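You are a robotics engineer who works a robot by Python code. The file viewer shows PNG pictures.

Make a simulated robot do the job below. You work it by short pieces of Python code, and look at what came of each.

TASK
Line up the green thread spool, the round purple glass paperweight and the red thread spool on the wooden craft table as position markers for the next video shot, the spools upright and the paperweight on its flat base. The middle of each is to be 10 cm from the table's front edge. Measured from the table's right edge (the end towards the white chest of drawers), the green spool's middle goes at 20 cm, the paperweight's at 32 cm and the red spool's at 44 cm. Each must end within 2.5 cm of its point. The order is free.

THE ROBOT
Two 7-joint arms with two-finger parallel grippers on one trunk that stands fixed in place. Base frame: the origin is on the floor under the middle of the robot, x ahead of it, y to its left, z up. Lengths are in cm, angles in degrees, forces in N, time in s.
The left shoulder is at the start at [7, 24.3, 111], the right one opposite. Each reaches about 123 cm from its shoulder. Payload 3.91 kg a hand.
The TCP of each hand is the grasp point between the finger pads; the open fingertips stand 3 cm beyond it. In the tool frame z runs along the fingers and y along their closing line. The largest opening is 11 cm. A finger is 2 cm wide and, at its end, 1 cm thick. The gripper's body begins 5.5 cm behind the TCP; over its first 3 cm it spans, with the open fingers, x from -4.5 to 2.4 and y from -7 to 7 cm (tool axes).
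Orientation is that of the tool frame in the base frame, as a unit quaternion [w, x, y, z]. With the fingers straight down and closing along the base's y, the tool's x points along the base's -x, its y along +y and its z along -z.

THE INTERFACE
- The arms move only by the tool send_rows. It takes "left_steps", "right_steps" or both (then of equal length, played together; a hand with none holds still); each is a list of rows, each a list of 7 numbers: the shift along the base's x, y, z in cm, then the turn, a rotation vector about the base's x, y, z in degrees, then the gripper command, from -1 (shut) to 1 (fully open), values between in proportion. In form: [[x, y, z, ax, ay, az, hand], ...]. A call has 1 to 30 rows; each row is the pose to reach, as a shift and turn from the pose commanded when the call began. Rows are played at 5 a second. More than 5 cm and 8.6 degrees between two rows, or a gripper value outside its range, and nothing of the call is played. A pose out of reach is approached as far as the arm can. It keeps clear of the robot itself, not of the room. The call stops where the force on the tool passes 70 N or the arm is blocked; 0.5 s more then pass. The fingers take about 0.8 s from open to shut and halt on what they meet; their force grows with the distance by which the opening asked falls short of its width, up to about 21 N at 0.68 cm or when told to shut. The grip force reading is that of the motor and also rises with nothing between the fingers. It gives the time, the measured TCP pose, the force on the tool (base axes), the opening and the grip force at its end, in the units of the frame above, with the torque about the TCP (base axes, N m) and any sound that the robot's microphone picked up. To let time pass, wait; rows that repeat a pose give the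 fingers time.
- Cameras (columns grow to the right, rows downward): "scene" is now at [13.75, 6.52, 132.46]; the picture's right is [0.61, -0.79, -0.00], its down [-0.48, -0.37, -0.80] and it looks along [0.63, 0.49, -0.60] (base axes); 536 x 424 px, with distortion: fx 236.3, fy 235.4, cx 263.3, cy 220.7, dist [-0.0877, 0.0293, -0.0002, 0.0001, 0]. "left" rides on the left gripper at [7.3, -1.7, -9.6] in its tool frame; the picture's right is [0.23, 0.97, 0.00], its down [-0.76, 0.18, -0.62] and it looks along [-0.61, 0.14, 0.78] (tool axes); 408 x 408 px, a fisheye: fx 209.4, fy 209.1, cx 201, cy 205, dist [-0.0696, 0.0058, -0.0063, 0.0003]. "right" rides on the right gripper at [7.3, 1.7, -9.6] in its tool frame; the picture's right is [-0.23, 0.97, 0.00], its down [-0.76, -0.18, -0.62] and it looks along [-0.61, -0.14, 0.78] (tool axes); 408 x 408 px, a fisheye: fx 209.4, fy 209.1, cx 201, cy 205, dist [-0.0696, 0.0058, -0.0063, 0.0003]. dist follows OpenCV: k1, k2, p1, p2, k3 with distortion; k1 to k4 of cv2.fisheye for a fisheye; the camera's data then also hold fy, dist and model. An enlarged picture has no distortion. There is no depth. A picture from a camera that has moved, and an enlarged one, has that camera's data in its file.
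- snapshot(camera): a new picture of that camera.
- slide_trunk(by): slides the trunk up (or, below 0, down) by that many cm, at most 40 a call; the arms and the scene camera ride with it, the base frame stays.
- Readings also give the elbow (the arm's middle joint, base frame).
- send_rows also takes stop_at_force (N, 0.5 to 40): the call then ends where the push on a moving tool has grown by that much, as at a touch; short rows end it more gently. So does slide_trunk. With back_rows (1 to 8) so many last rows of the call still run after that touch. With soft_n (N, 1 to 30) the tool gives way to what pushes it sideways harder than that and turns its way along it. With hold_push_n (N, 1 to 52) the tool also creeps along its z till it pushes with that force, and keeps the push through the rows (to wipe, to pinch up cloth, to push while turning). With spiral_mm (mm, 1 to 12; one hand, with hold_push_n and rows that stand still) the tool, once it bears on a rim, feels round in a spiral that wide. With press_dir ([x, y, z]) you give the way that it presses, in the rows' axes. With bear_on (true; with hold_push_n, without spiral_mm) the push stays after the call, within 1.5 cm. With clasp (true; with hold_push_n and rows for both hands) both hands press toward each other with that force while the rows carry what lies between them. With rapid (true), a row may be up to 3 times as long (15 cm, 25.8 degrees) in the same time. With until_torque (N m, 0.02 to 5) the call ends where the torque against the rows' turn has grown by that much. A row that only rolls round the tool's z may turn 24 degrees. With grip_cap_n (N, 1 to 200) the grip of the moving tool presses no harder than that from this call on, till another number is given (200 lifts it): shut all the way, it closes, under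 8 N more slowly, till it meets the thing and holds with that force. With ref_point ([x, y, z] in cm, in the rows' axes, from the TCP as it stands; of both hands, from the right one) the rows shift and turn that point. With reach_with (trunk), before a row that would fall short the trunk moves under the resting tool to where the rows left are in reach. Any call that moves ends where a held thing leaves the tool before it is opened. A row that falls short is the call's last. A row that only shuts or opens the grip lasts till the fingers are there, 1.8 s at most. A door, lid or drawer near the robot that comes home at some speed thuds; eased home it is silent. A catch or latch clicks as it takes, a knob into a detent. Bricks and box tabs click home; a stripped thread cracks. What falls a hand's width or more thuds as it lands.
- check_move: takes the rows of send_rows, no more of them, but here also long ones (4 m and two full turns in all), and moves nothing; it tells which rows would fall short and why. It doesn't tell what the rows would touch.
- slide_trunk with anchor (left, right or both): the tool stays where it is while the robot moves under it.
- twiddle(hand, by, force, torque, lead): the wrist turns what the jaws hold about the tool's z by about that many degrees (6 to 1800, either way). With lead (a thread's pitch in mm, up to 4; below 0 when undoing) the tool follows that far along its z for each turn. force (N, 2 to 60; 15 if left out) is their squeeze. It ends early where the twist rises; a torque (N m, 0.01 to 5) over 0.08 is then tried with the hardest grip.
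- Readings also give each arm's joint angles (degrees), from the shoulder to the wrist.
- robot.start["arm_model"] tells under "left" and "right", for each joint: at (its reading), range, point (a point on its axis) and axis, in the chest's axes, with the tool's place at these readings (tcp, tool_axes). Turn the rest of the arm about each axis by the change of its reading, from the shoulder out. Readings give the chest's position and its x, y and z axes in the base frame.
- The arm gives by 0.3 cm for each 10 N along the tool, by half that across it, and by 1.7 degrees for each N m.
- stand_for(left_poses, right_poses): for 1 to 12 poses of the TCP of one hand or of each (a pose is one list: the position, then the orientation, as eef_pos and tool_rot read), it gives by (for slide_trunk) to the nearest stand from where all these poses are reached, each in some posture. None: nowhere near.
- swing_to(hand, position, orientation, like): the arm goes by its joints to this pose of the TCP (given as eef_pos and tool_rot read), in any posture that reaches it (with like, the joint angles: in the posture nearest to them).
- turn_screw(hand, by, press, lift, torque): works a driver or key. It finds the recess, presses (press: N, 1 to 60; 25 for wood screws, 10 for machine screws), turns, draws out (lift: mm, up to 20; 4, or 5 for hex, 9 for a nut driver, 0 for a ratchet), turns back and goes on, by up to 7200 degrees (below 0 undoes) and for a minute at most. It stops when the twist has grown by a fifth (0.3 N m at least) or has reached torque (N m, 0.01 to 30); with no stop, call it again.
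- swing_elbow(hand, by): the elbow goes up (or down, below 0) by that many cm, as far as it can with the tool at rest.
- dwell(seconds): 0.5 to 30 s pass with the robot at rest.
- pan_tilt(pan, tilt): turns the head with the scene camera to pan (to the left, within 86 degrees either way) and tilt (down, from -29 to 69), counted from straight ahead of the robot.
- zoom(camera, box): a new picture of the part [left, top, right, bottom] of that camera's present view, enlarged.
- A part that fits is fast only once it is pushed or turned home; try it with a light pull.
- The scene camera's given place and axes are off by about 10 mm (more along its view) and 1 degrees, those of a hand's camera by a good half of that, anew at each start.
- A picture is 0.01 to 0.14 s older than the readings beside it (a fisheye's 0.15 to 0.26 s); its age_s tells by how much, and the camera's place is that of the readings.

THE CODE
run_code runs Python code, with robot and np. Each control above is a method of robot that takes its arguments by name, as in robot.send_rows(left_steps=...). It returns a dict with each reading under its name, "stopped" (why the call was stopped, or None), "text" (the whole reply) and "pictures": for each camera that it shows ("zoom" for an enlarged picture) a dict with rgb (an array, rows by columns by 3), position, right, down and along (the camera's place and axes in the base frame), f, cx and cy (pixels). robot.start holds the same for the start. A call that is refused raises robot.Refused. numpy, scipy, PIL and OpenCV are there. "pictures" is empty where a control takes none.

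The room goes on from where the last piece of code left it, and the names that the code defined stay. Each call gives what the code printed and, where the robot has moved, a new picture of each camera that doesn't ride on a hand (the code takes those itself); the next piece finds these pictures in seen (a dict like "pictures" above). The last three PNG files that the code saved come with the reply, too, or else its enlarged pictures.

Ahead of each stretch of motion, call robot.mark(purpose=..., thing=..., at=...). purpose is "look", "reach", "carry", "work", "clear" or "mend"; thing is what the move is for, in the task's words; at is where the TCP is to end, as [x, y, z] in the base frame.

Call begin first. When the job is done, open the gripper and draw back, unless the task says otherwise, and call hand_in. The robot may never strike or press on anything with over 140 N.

Request:
begin()

```text
The code runs in /workdir/runs/start0.
time_s: 0.0
left_eef_pos: [39.82, 61.52, 98.19]
left_tool_rot: [-0.001, -0.001, 1.0, 0.0]
left_wrist_force: [-0.1, -0.4, 0.4]
left_moment: [-0.03, -0.04, 0.0]
left_finger_gap: 11.01
left_gripper_force: 0.0
left_joint angles: [-40.8, 66.6, 62.7, 132.0, 89.0, -115.8, 22.9]
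left_elbow: [-3.73, 75.07, 95.91]
right_eef_pos: [68.96, 0.66, 101.7]
right_tool_rot: [0.0, 0.0, 1.0, 0.0]
right_wrist_force: [-0.1, 1.0, 0.5]
right_moment: [-0.03, -0.01, 0.03]
right_finger_gap: 11.0
right_gripper_force: 0.1
right_joint angles: [75.5, 24.4, -61.1, 108.8, 83.7, -115.3, 79.5]
right_elbow: [56.33, -43.85, 99.89]
trunk travel left (down, up): [-55.5, 38.5]
chest position: [0.8, 0.42, 111.0]
chest axes: [[1.0, -0.0002, -0.0066], [0.0002, 1.0, -0.0036], [0.0066, 0.0036, 1.0]]
head pan, tilt: [37.5, 36.6]
at 0 s; pictures: scene
```

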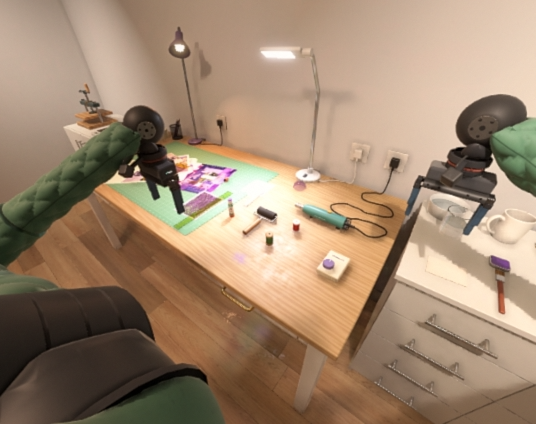

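```python
from PIL import Image
import cv2
print(robot.start.keys())
s=robot.snapshot(camera='scene')
P=s['pictures']['scene']
print({k:v for k,v in P.items() if k!='rgb'})
Image.fromarray(P['rgb']).resize((1608,1272),Image.LANCZOS).save('a.png')
z=robot.zoom(camera='scene',box=[220,170,380,300])
Z=z['pictures']['zoom']
print({k:v for k,v in Z.items() if k!='rgb'},Z['rgb'].shape)
Image.fromarray(Z['rgb']).save('b.png')
ims=[robot.snapshot(camera=c)['pictures'][c] for c in ['left','right']]
Image.fromarray(np.hstack([i['rgb'] for i in ims])).resize((1632,816),Image.LANCZOS).save('c.png')
print({k:v for k,v in ims[0].items() if k!='rgb'})
```

```text
dict_keys(['stopped', 'text', 'time_s', 'left_eef_pos', 'left_tool_rot', 'left_wrist_force', 'left_moment', 'left_finger_gap', 'left_gripper_force', 'left_joint angles', 'left_elbow', 'right_eef_pos', 'right_tool_rot', 'right_wrist_force', 'right_moment', 'right_finger_gap', 'right_gripper_force', 'right_joint angles', 'right_elbow', 'trunk travel left (down, up)', 'chest position', 'chest axes', 'head pan, tilt', 'pictures', 'arm_model'])
{'position': array([ 13.75,   6.52, 132.46]), 'right': array([ 0.6085, -0.7935, -0.0011]), 'down': array([-0.4781, -0.3655, -0.7987]), 'along': array([ 0.6334,  0.4865, -0.6018]), 'f': 236.3, 'cx': 263.3, 'cy': 220.7, 'fy': 235.4, 'dist': array([-0.0877,  0.0293, -0.0002,  0.0001,  0.    ]), 'model': 'radial', 'age_s': 0.048}
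{'position': array([ 13.75,   6.52, 132.46]), 'right': array([ 0.6085, -0.7935, -0.0011]), 'down': array([-0.4781, -0.3655, -0.7987]), 'along': array([ 0.6334,  0.4865, -0.6018]), 'f': 741.9, 'cx': 148.1, 'cy': 163.6, 'age_s': 0.048} (421, 536, 3)
{'position': array([ 32.51,  59.72, 108.02]), 'right': array([-0.2289,  0.9734, -0.0013]), 'down': array([0.7614, 0.18  , 0.6227]), 'along': array([ 0.6064,  0.1416, -0.7824]), 'f': 209.4, 'cx': 201.0, 'cy': 205.0, 'fy': 209.1, 'dist': array([-0.0696,  0.0058, -0.0063,  0.0003]), 'model': 'fisheye', 'age_s': 0.18}
at 0 s; pictures: a.png, b.png, c.png
```

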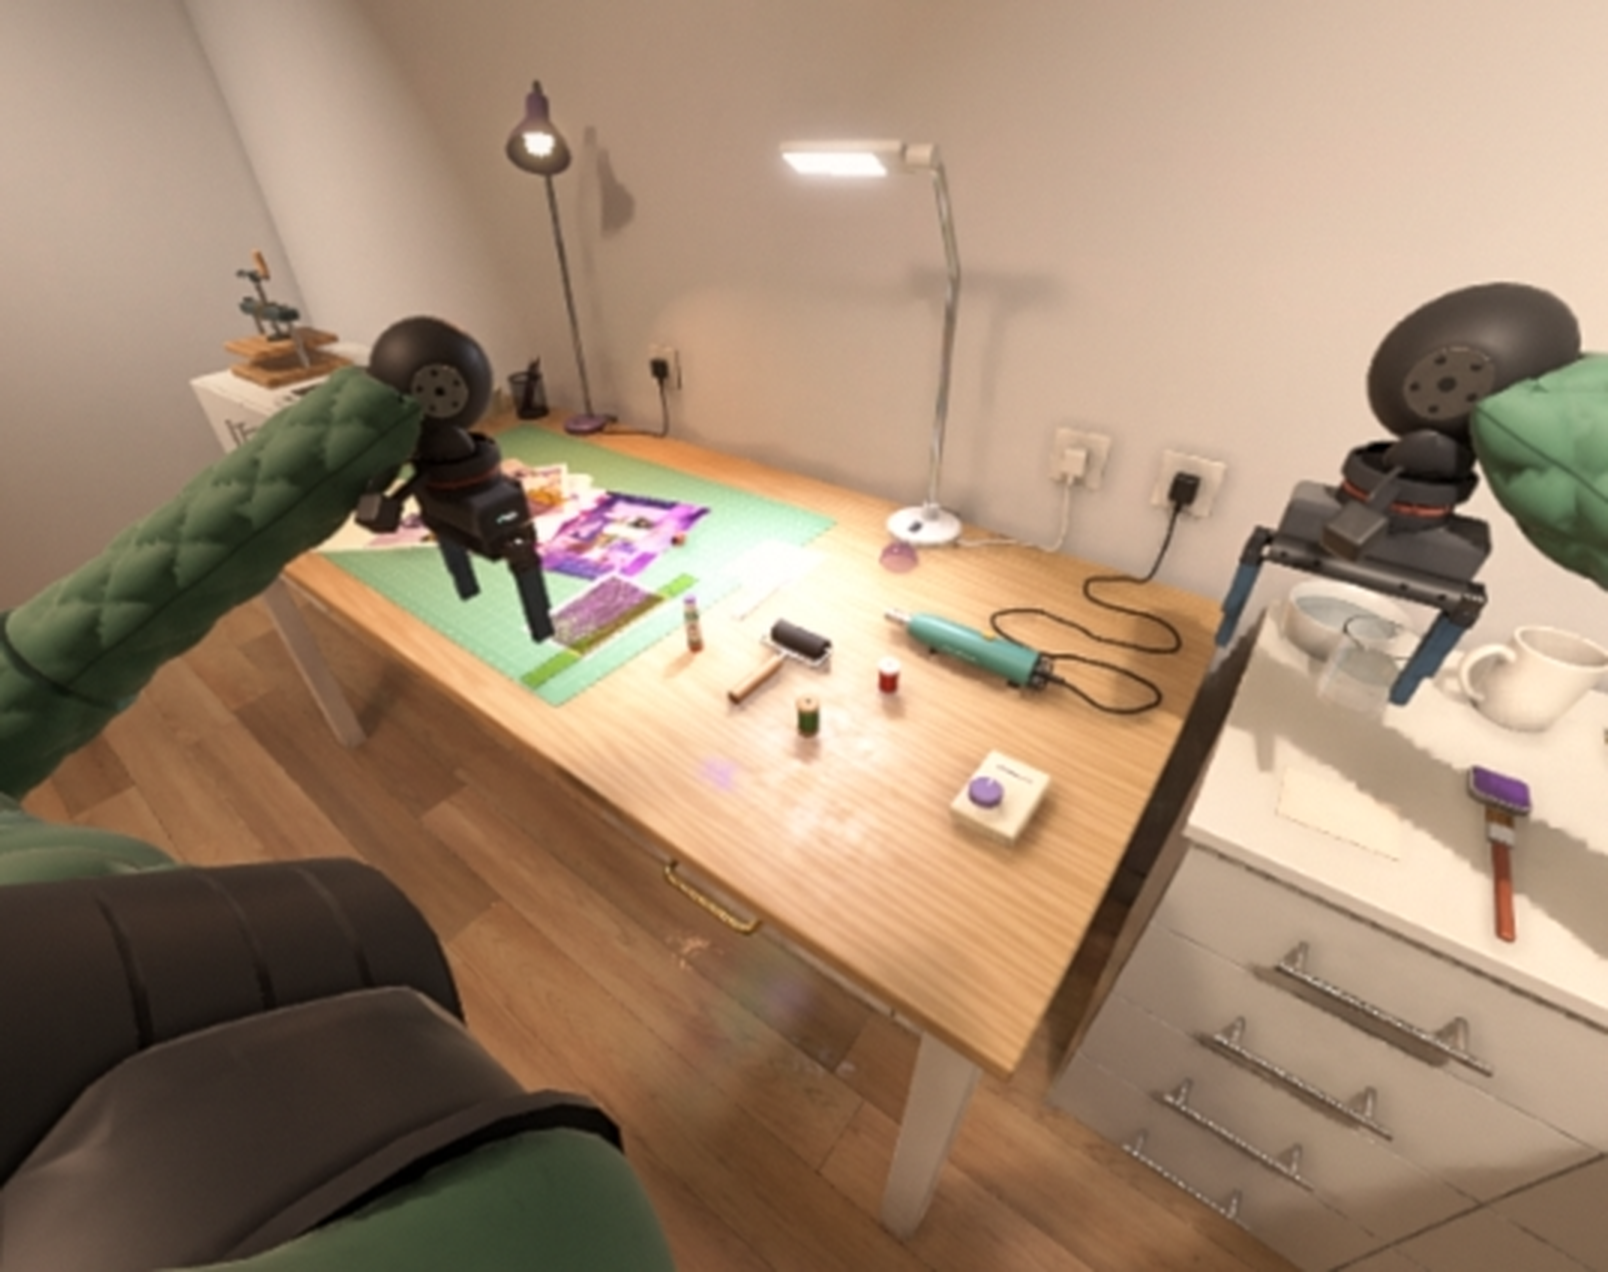

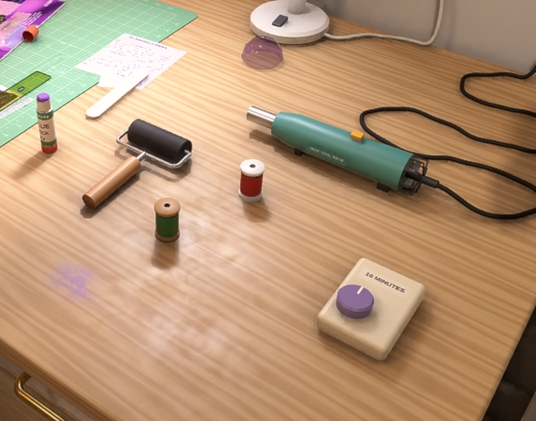

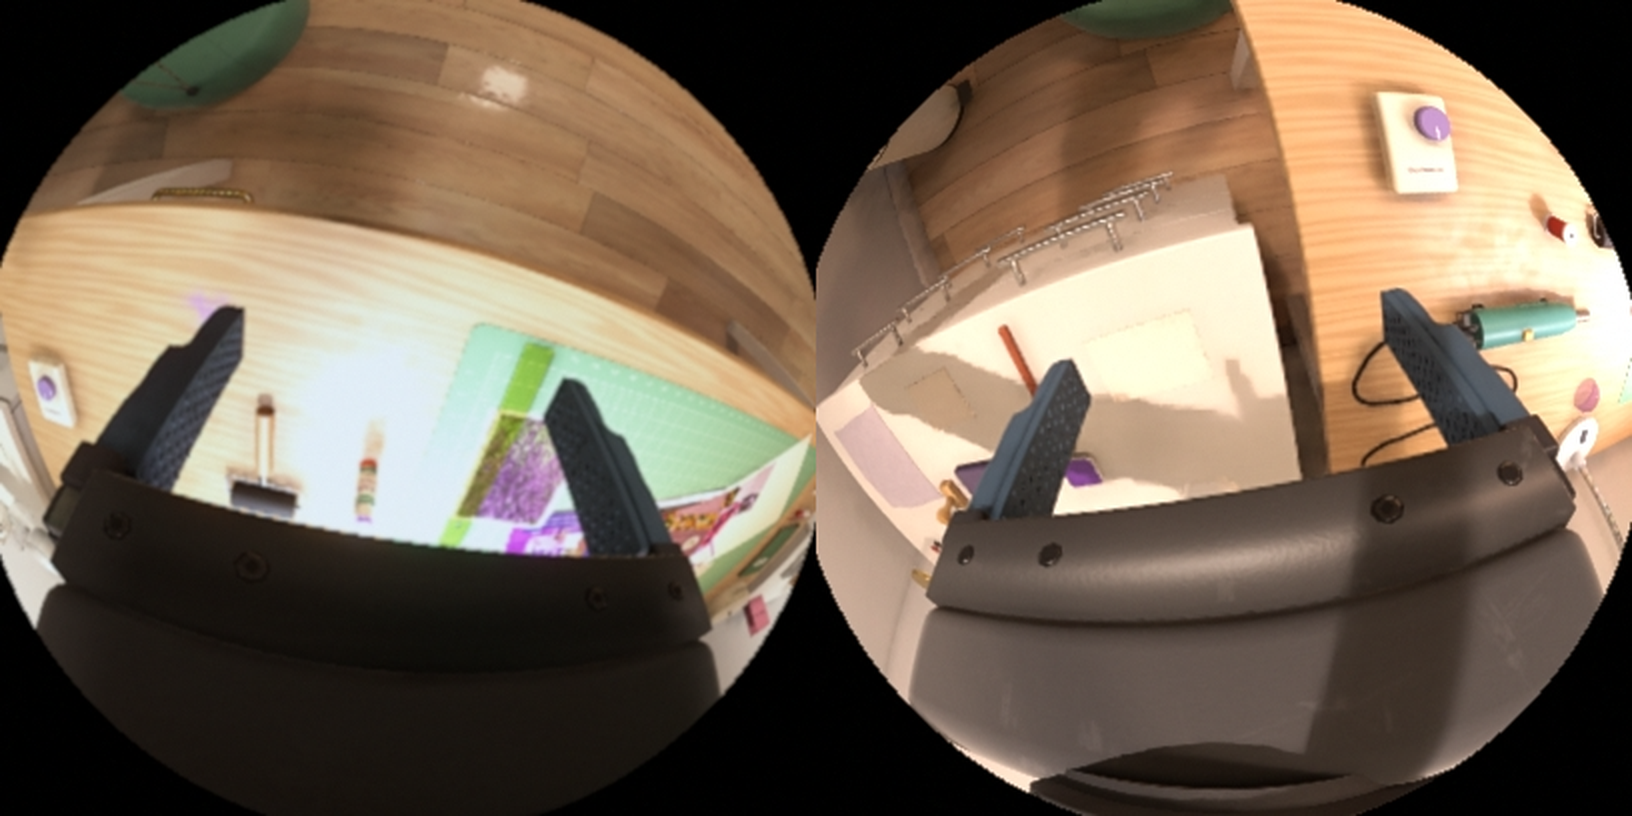

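```python
from scipy.spatial.transform import Rotation as R
def ray(P,u,v):
    f=P['f'];fy=P.get('fy',f)
    K=np.array([[f,0,P['cx']],[0,fy,P['cy']],[0,0,1.]])
    pt=np.array([[[u,v]]],float)
    m=P.get('model')
    if m=='fisheye': x,y=cv2.fisheye.undistortPoints(pt,K,np.array(P['dist'],float))[0,0]
    elif m=='radial': x,y=cv2.undistortPointsIter(pt,K,np.array(P['dist'],float),None,None,(3,100,1e-9))[0,0]
    else: x,y=(u-P['cx'])/f,(v-P['cy'])/fy
    d=x*np.array(P['right'])+y*np.array(P['down'])+np.array(P['along'])
    return np.array(P['position'],float),d/np.linalg.norm(d)
def onz(P,u,v,z):
    o,d=ray(P,u,v);return o+d*(z-o[2])/d[2]
def proj(P,X):
    d=np.array(X,float)-P['position'];c=np.array([d@P['right'],d@P['down'],d@P['along']])
    f=P['f'];fy=P.get('fy',f)
    K=np.array([[f,0,P['cx']],[0,fy,P['cy']],[0,0,1.]]);m=P.get('model')
    if m=='fisheye': return cv2.fisheye.projectPoints(c.reshape(1,1,3),np.zeros(3),np.zeros(3),K,np.array(P['dist'],float))[0].ravel()
    if m=='radial': return cv2.projectPoints(c.reshape(1,1,3),np.zeros(3),np.zeros(3),K,np.array(P['dist'],float))[0].ravel()
    return np.array([P['cx']+f*c[0]/c[2],P['cy']+fy*c[1]/c[2]])
def tri(*rs):
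    A=np.zeros((3,3));b=np.zeros(3)
    for o,d in rs:
        M=np.eye(3)-np.outer(d,d);A+=M;b+=M@o
    X=np.linalg.solve(A,b)
    return X,[np.linalg.norm(np.cross(X-o,d)) for o,d in rs]
def zm(cam,box,name=None,s=2):
    Z=robot.zoom(camera=cam,box=[int(round(b)) for b in box])['pictures']['zoom']
    if name: sv(Z,name,s)
    return Z
def sv(Z,name,s=2):
    im=Image.fromarray(Z['rgb']);im.resize((im.width*s,im.height*s),Image.LANCZOS).save(name)
np.set_printoptions(precision=2,suppress=True)
S0=P;L0,R0=ims;Z0=Z
Z1=zm('scene',[272,160,328,204],'a.png')
Z2=zm('scene',[255,208,315,256],'b.png')
Z3=zm('right',[330,85,408,245],'c.png')
for z in (Z1,Z2,Z3): print({k:v for k,v in z.items() if k!='rgb'},z['rgb'].shape)
```

```text
{'position': array([ 13.75,   6.52, 132.46]), 'right': array([ 0.61, -0.79, -0.  ]), 'down': array([-0.48, -0.37, -0.8 ]), 'along': array([ 0.63,  0.49, -0.6 ]), 'f': 2215.4, 'cx': -79.8, 'cy': 578.0, 'age_s': 0.048} (421, 536, 3)
{'position': array([ 13.75,   6.52, 132.46]), 'right': array([ 0.61, -0.79, -0.  ]), 'down': array([-0.48, -0.37, -0.8 ]), 'along': array([ 0.63,  0.49, -0.6 ]), 'f': 2054.7, 'cx': 77.7, 'cy': 111.1, 'age_s': 0.048} (421, 536, 3)
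{'position': array([ 61.6 ,   2.24, 111.23]), 'right': array([ 0.23,  0.97, -0.  ]), 'down': array([ 0.76, -0.18,  0.62]), 'along': array([ 0.61, -0.14, -0.78]), 'f': 161.9, 'cx': 60.6, 'cy': 347.1, 'age_s': 0.2} (408, 408, 3)
at 0 s; pictures: a.png, b.png, c.png
```

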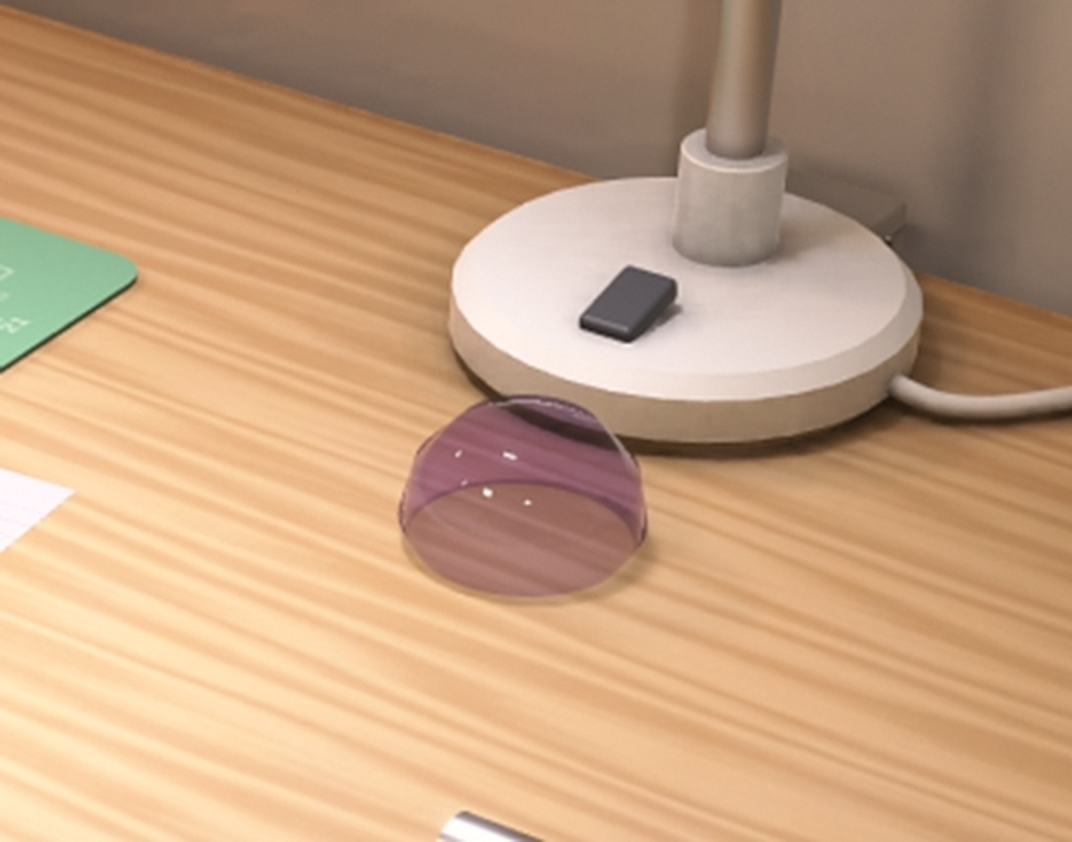

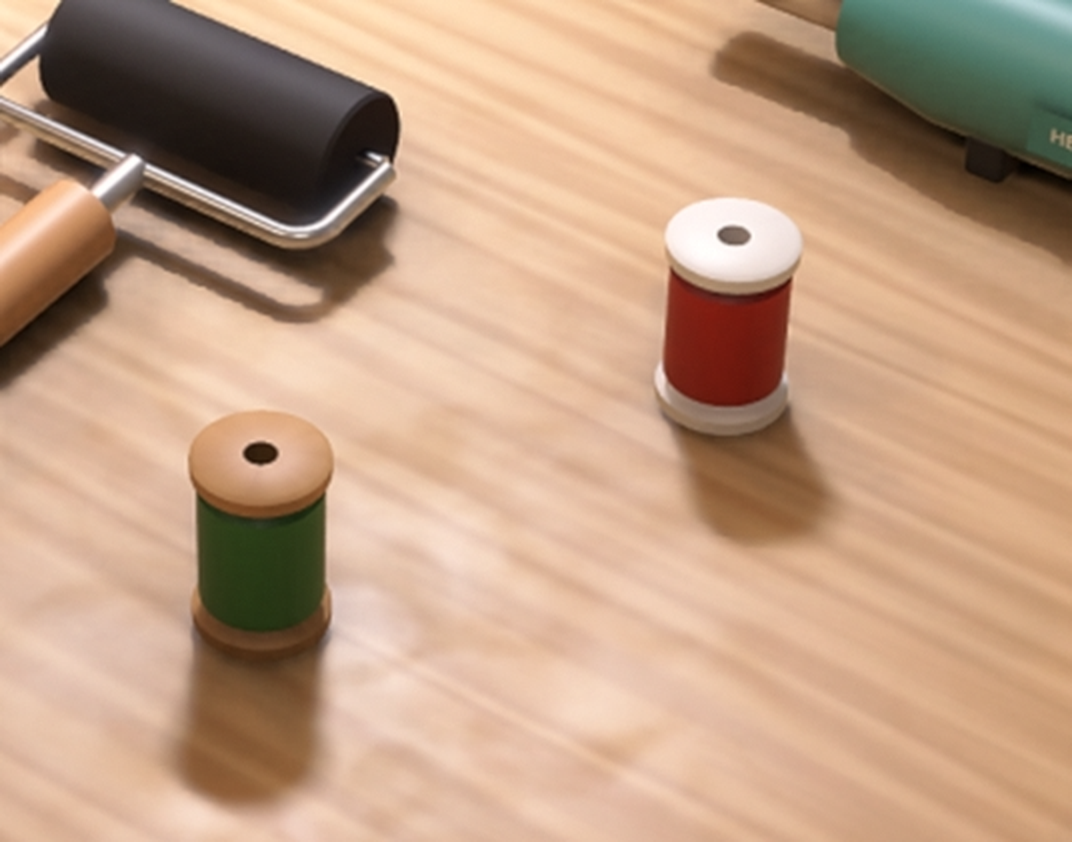

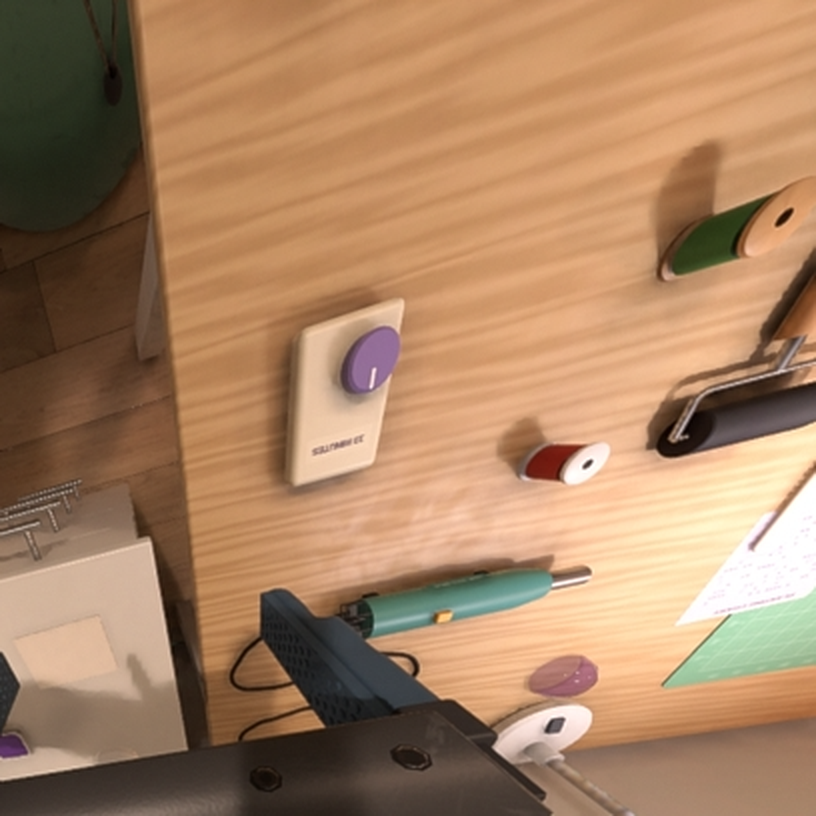

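```python
def r2(P,U,V,s=2): return ray(P,(U+.5)/s-.5,(V+.5)/s-.5)
def oz(P,U,V,z,s=2): return onz(P,(U+.5)/s-.5,(V+.5)/s-.5,z)
print('green top',tri(r2(Z2,260,453),r2(Z3,785,217)))
print('red top',tri(r2(Z2,733,235),r2(Z3,587,464)))
print('lamp switch',tri(r2(Z1,630,297),r2(Z3,556,724)))
print('timer knob',tri(ray(Z0,355,297),r2(Z3,374,359)))
Z4=zm('scene',[300,320,370,376],'a.png')
Z5=zm('left',[0,80,280,280],'b.png',3)
Z6=zm('scene',[60,120,420,400],'c.png',3)
```

```text
green top (array([61.05, 40.03, 82.09]), [np.float64(1.113329357272554), np.float64(1.1133293572725353)])
red top (array([71.35, 36.07, 82.7 ]), [np.float64(1.1999555099589272), np.float64(1.1999555099589272)])
lamp switch (array([103.47,  51.06,  82.35]), [np.float64(1.8919066783092988), np.float64(1.891906678309311)])
timer knob (array([61.67, 19.3 , 82.12]), [np.float64(0.7053626576799062), np.float64(0.7053626576799107)])
at 0 s; pictures: a.png, b.png, c.png
```

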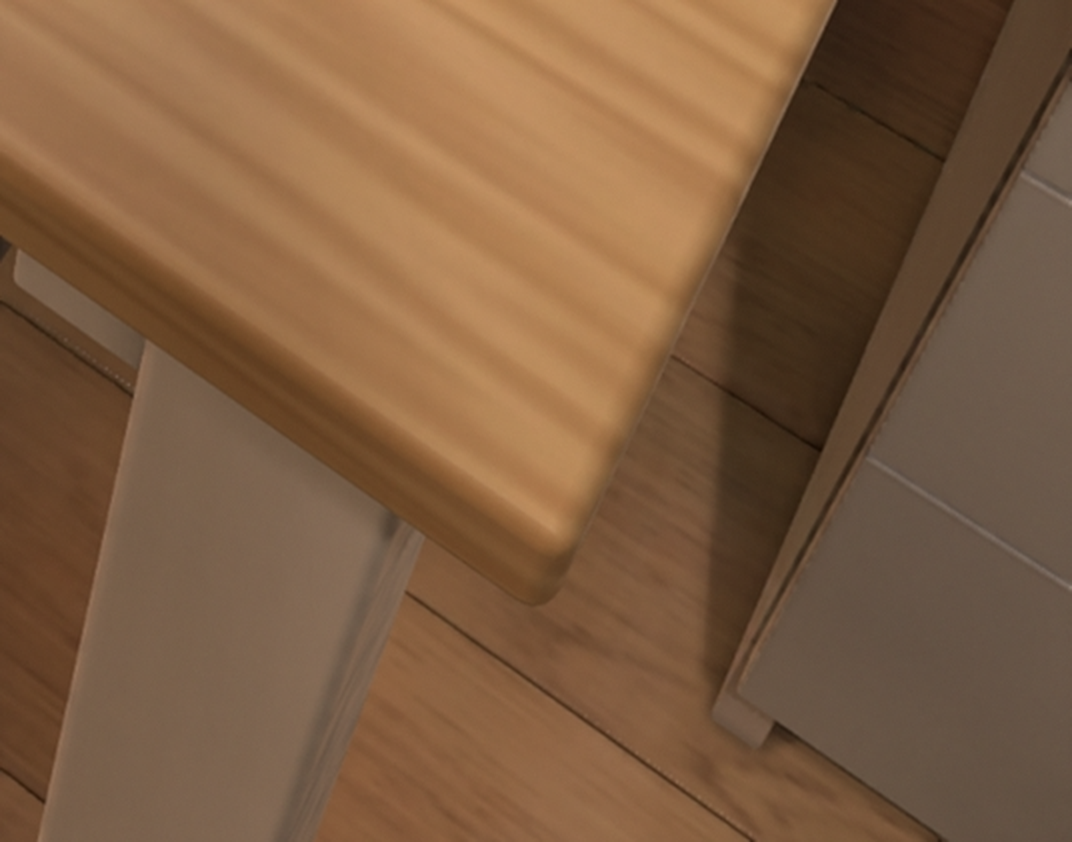

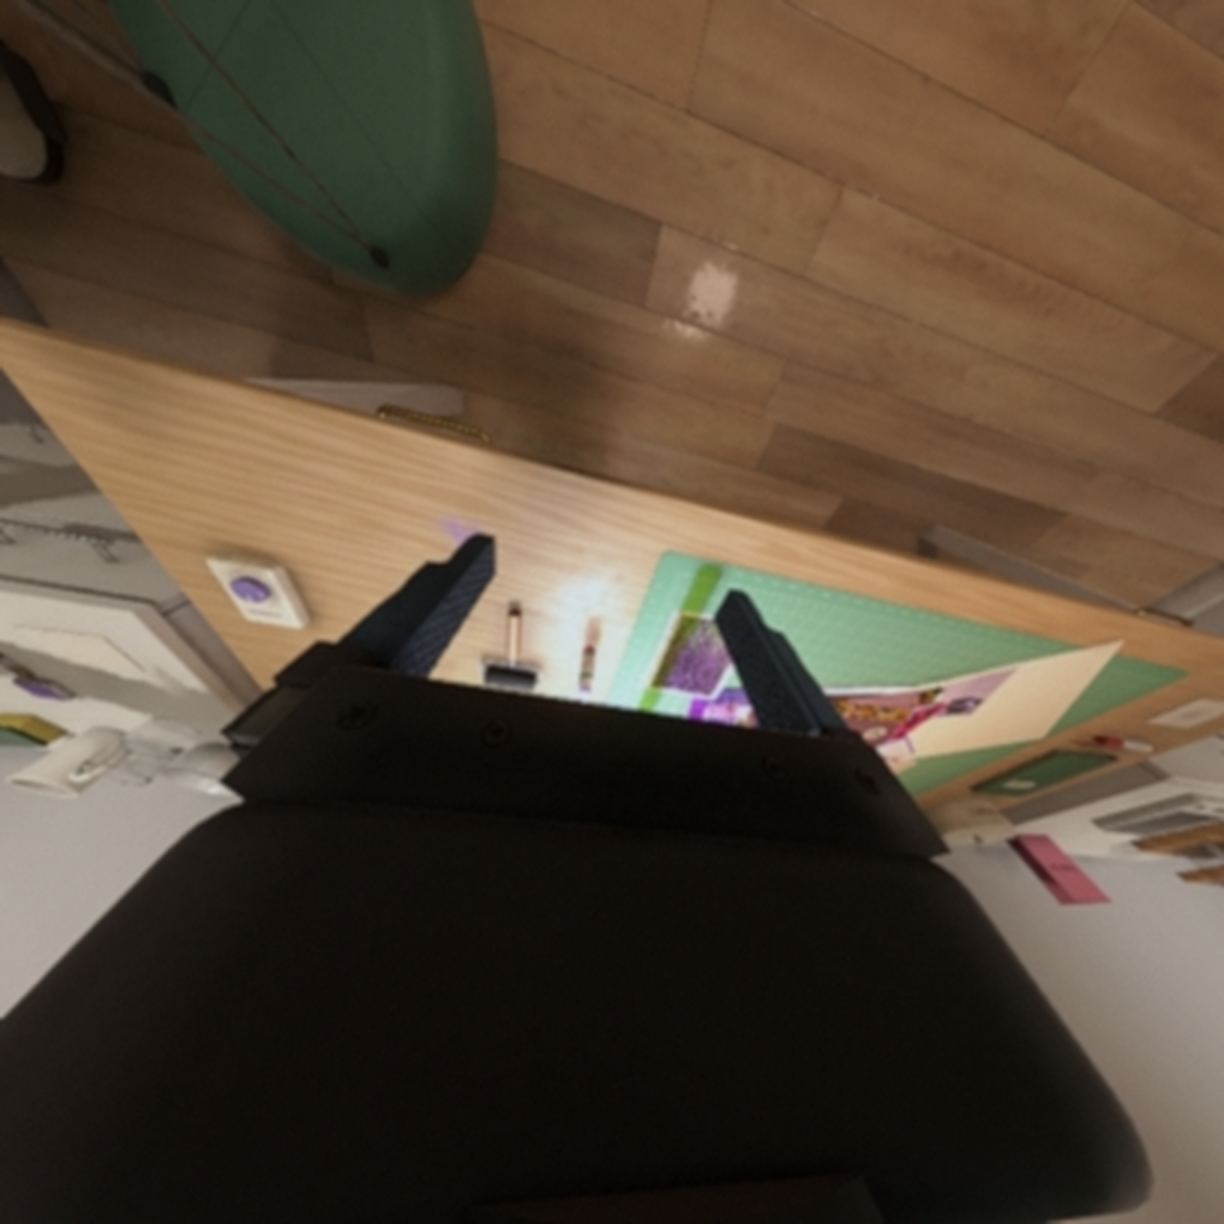

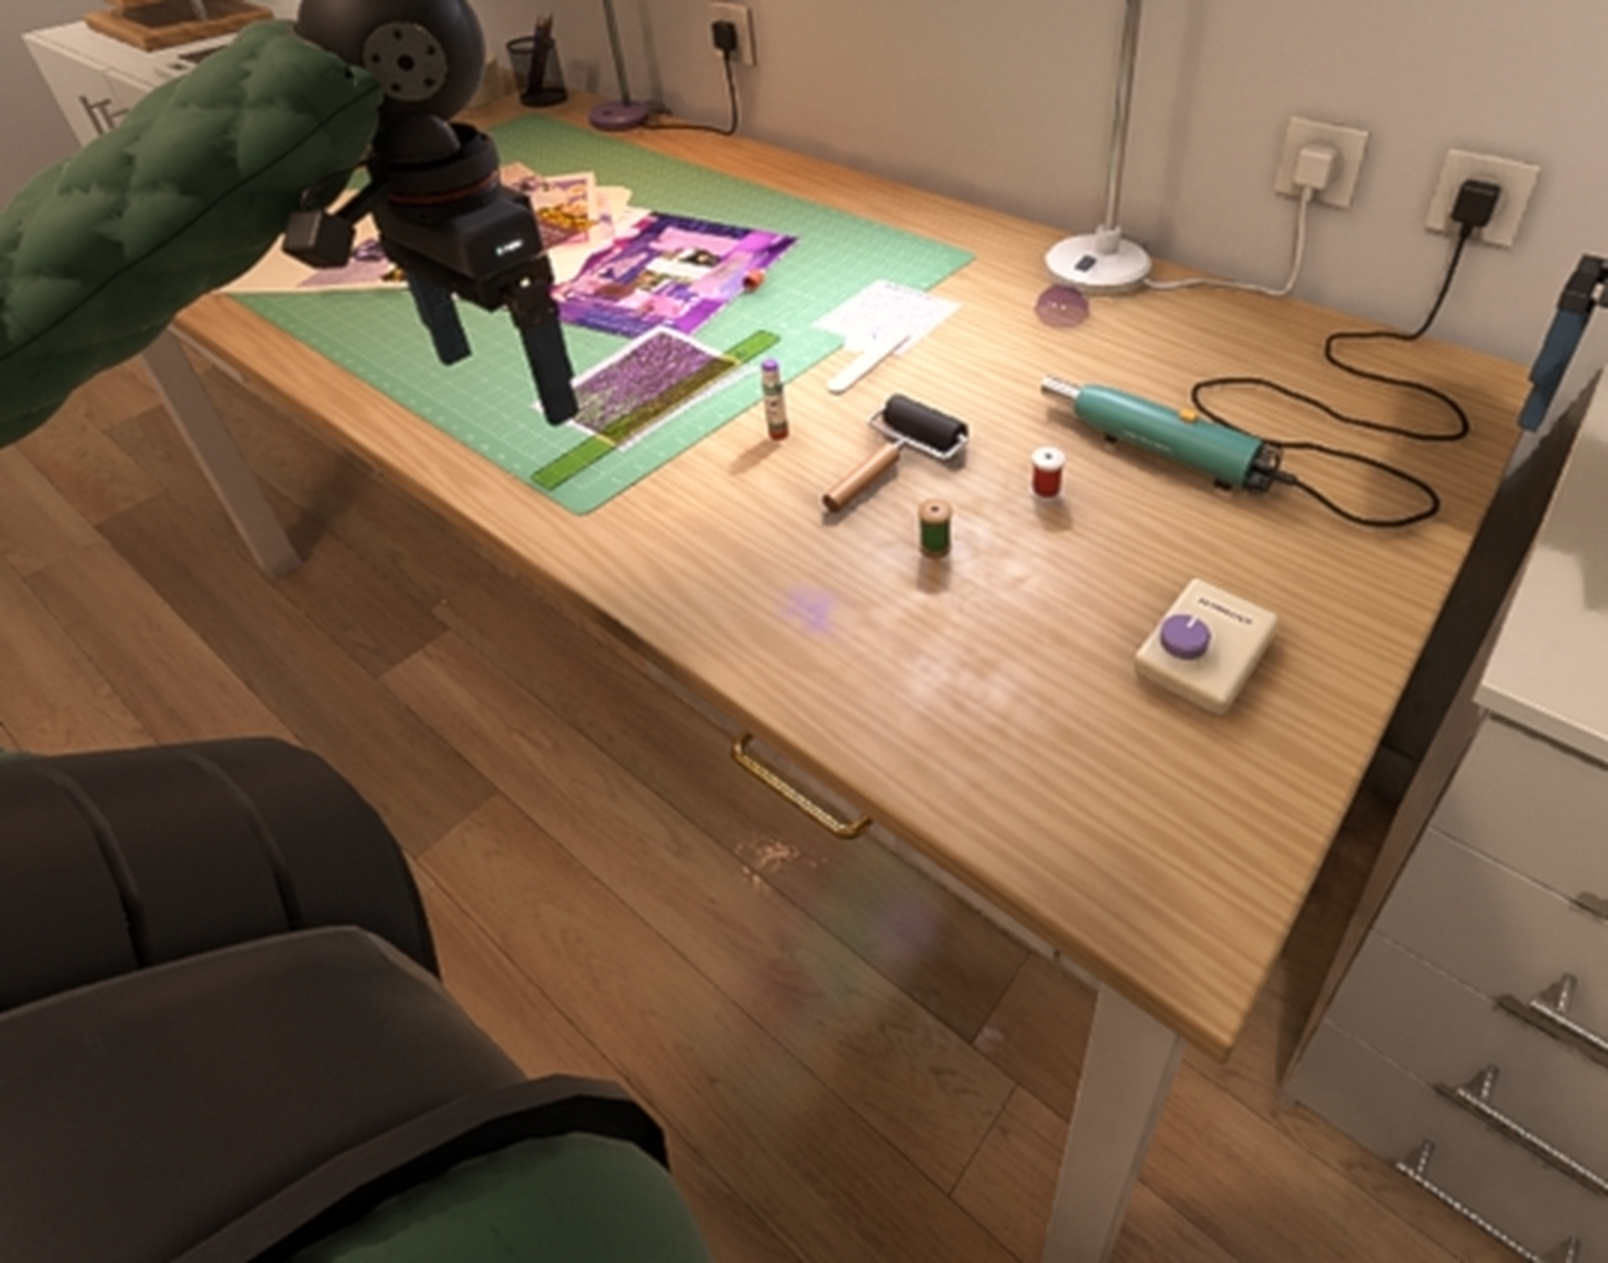

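```python
Z7=zm('left',[0,100,110,220],'a.png',3)
Z8=zm('left',[100,140,290,280],'b.png',3)
Z9=zm('scene',[140,160,280,250],'c.png',3)
for z in (Z5,Z7,Z8,Z9): print({k:v for k,v in z.items() if k!='rgb'},z['rgb'].shape)
```

```text
{'position': array([ 32.51,  59.72, 108.02]), 'right': array([-0.23,  0.97, -0.  ]), 'down': array([0.76, 0.18, 0.62]), 'along': array([ 0.61,  0.14, -0.78]), 'f': 95.1, 'cx': 203.8, 'cy': 203.8, 'age_s': 0.18} (408, 408, 3)
{'position': array([ 32.51,  59.72, 108.02]), 'right': array([-0.23,  0.97, -0.  ]), 'down': array([0.76, 0.18, 0.62]), 'along': array([ 0.61,  0.14, -0.78]), 'f': 179.6, 'cx': 384.9, 'cy': 384.9, 'age_s': 0.18} (408, 408, 3)
{'position': array([ 32.51,  59.72, 108.02]), 'right': array([-0.23,  0.97, -0.  ]), 'down': array([0.76, 0.18, 0.62]), 'along': array([ 0.61,  0.14, -0.78]), 'f': 385.6, 'cx': 219.4, 'cy': 191.6, 'age_s': 0.18} (408, 408, 3)
{'position': array([ 13.75,   6.52, 132.46]), 'right': array([ 0.61, -0.79, -0.  ]), 'down': array([-0.48, -0.37, -0.8 ]), 'along': array([ 0.63,  0.49, -0.6 ]), 'f': 881.5, 'cx': 473.1, 'cy': 271.1, 'age_s': 0.048} (421, 536, 3)
at 0 s; pictures: a.png, b.png, c.png
```

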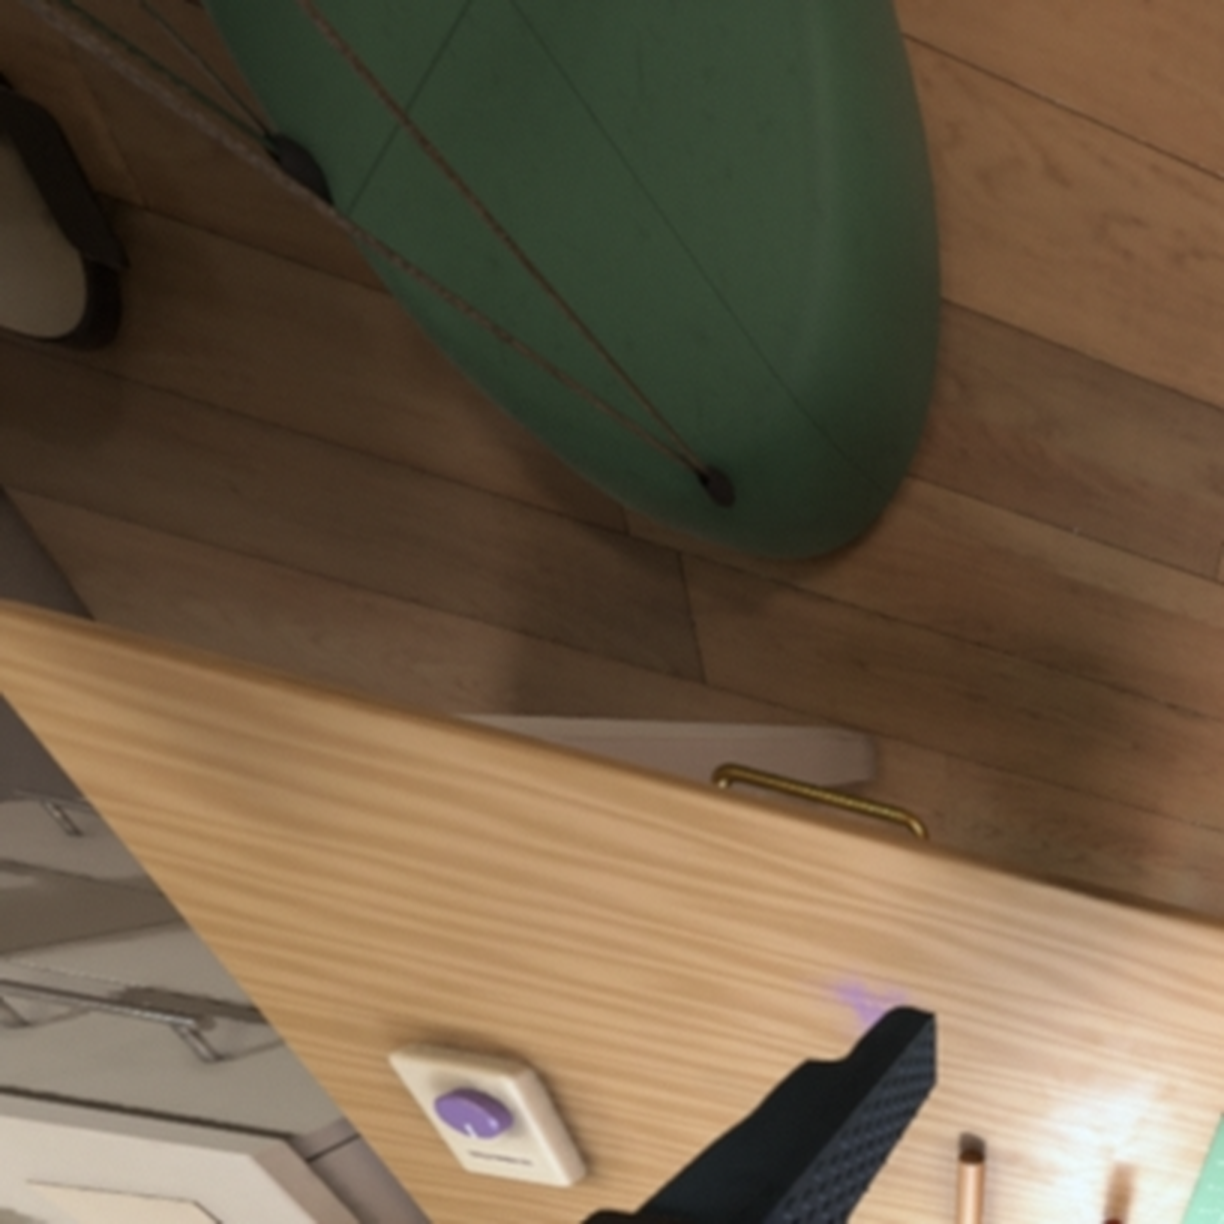

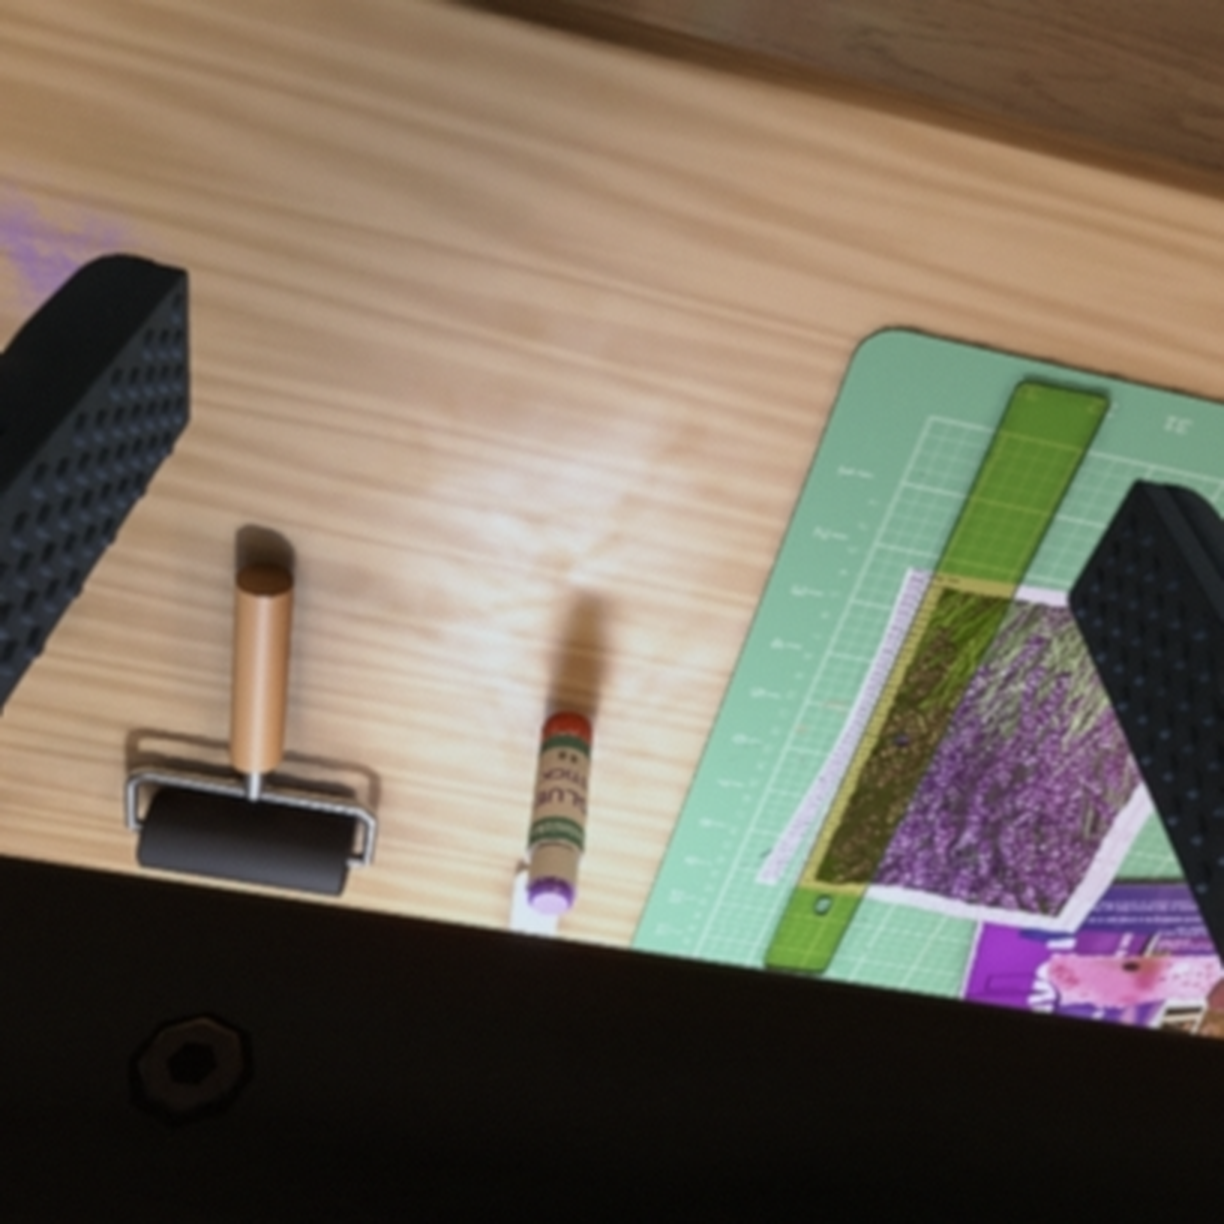

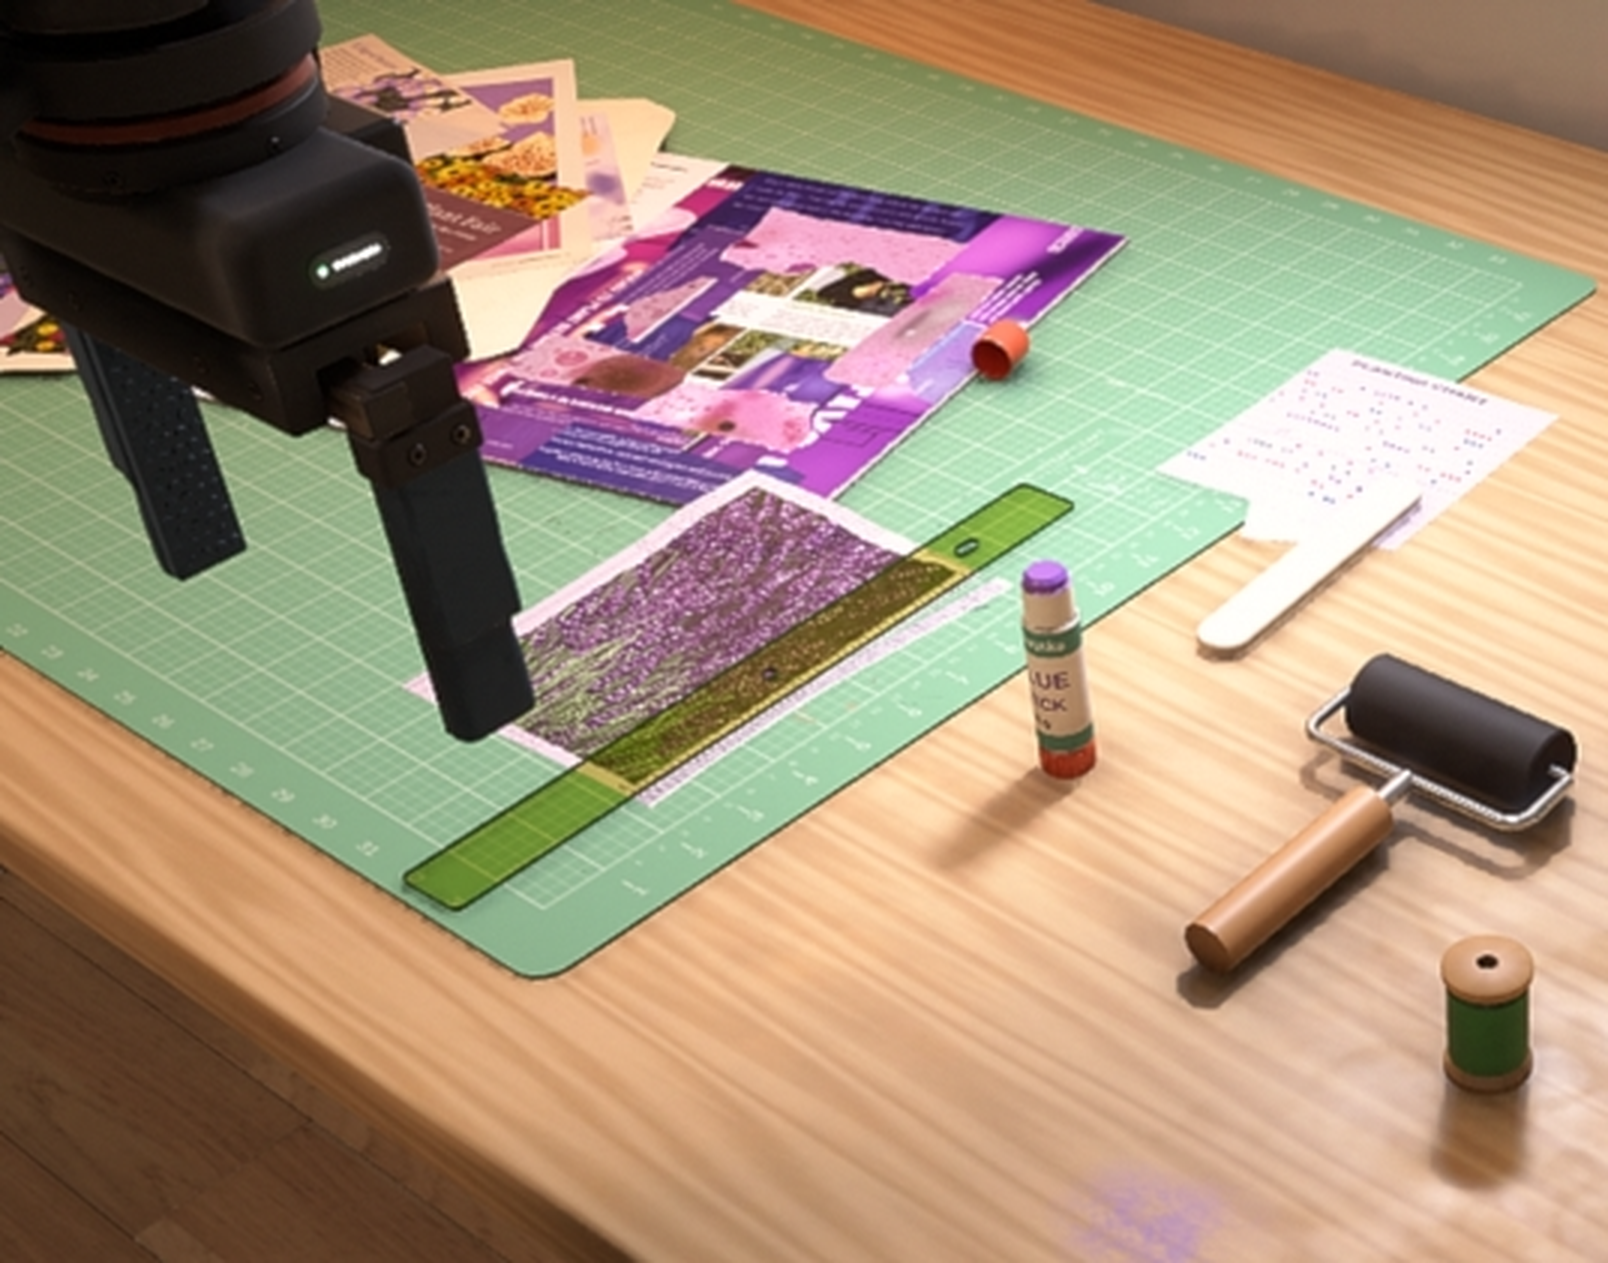

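```python
Z10=zm('scene',[395,160,505,245],'a.png',2)
Z11=zm('right',[200,0,400,200],'b.png',3)
Z12=zm('scene',[305,240,365,290],'c.png',2)
for z in (Z10,Z11,Z12): print({k:v for k,v in z.items() if k!='rgb'},z['rgb'].shape)
```

```text
{'position': array([ 13.75,   6.52, 132.46]), 'right': array([ 0.61, -0.79, -0.  ]), 'down': array([-0.48, -0.37, -0.8 ]), 'along': array([ 0.63,  0.49, -0.6 ]), 'f': 1030.0, 'cx': -589.5, 'cy': 295.3, 'age_s': 0.048} (421, 536, 3)
{'position': array([ 61.6 ,   2.24, 111.23]), 'right': array([ 0.23,  0.97, -0.  ]), 'down': array([ 0.76, -0.18,  0.62]), 'along': array([ 0.61, -0.14, -0.78]), 'f': 189.5, 'cx': 1.5, 'cy': 406.2, 'age_s': 0.2} (408, 408, 3)
{'position': array([ 13.75,   6.52, 132.46]), 'right': array([ 0.61, -0.79, -0.  ]), 'down': array([-0.48, -0.37, -0.8 ]), 'along': array([ 0.63,  0.49, -0.6 ]), 'f': 1922.6, 'cx': -325.8, 'cy': -158.3, 'age_s': 0.048} (421, 536, 3)
at 0 s; pictures: a.png, b.png, c.png
```

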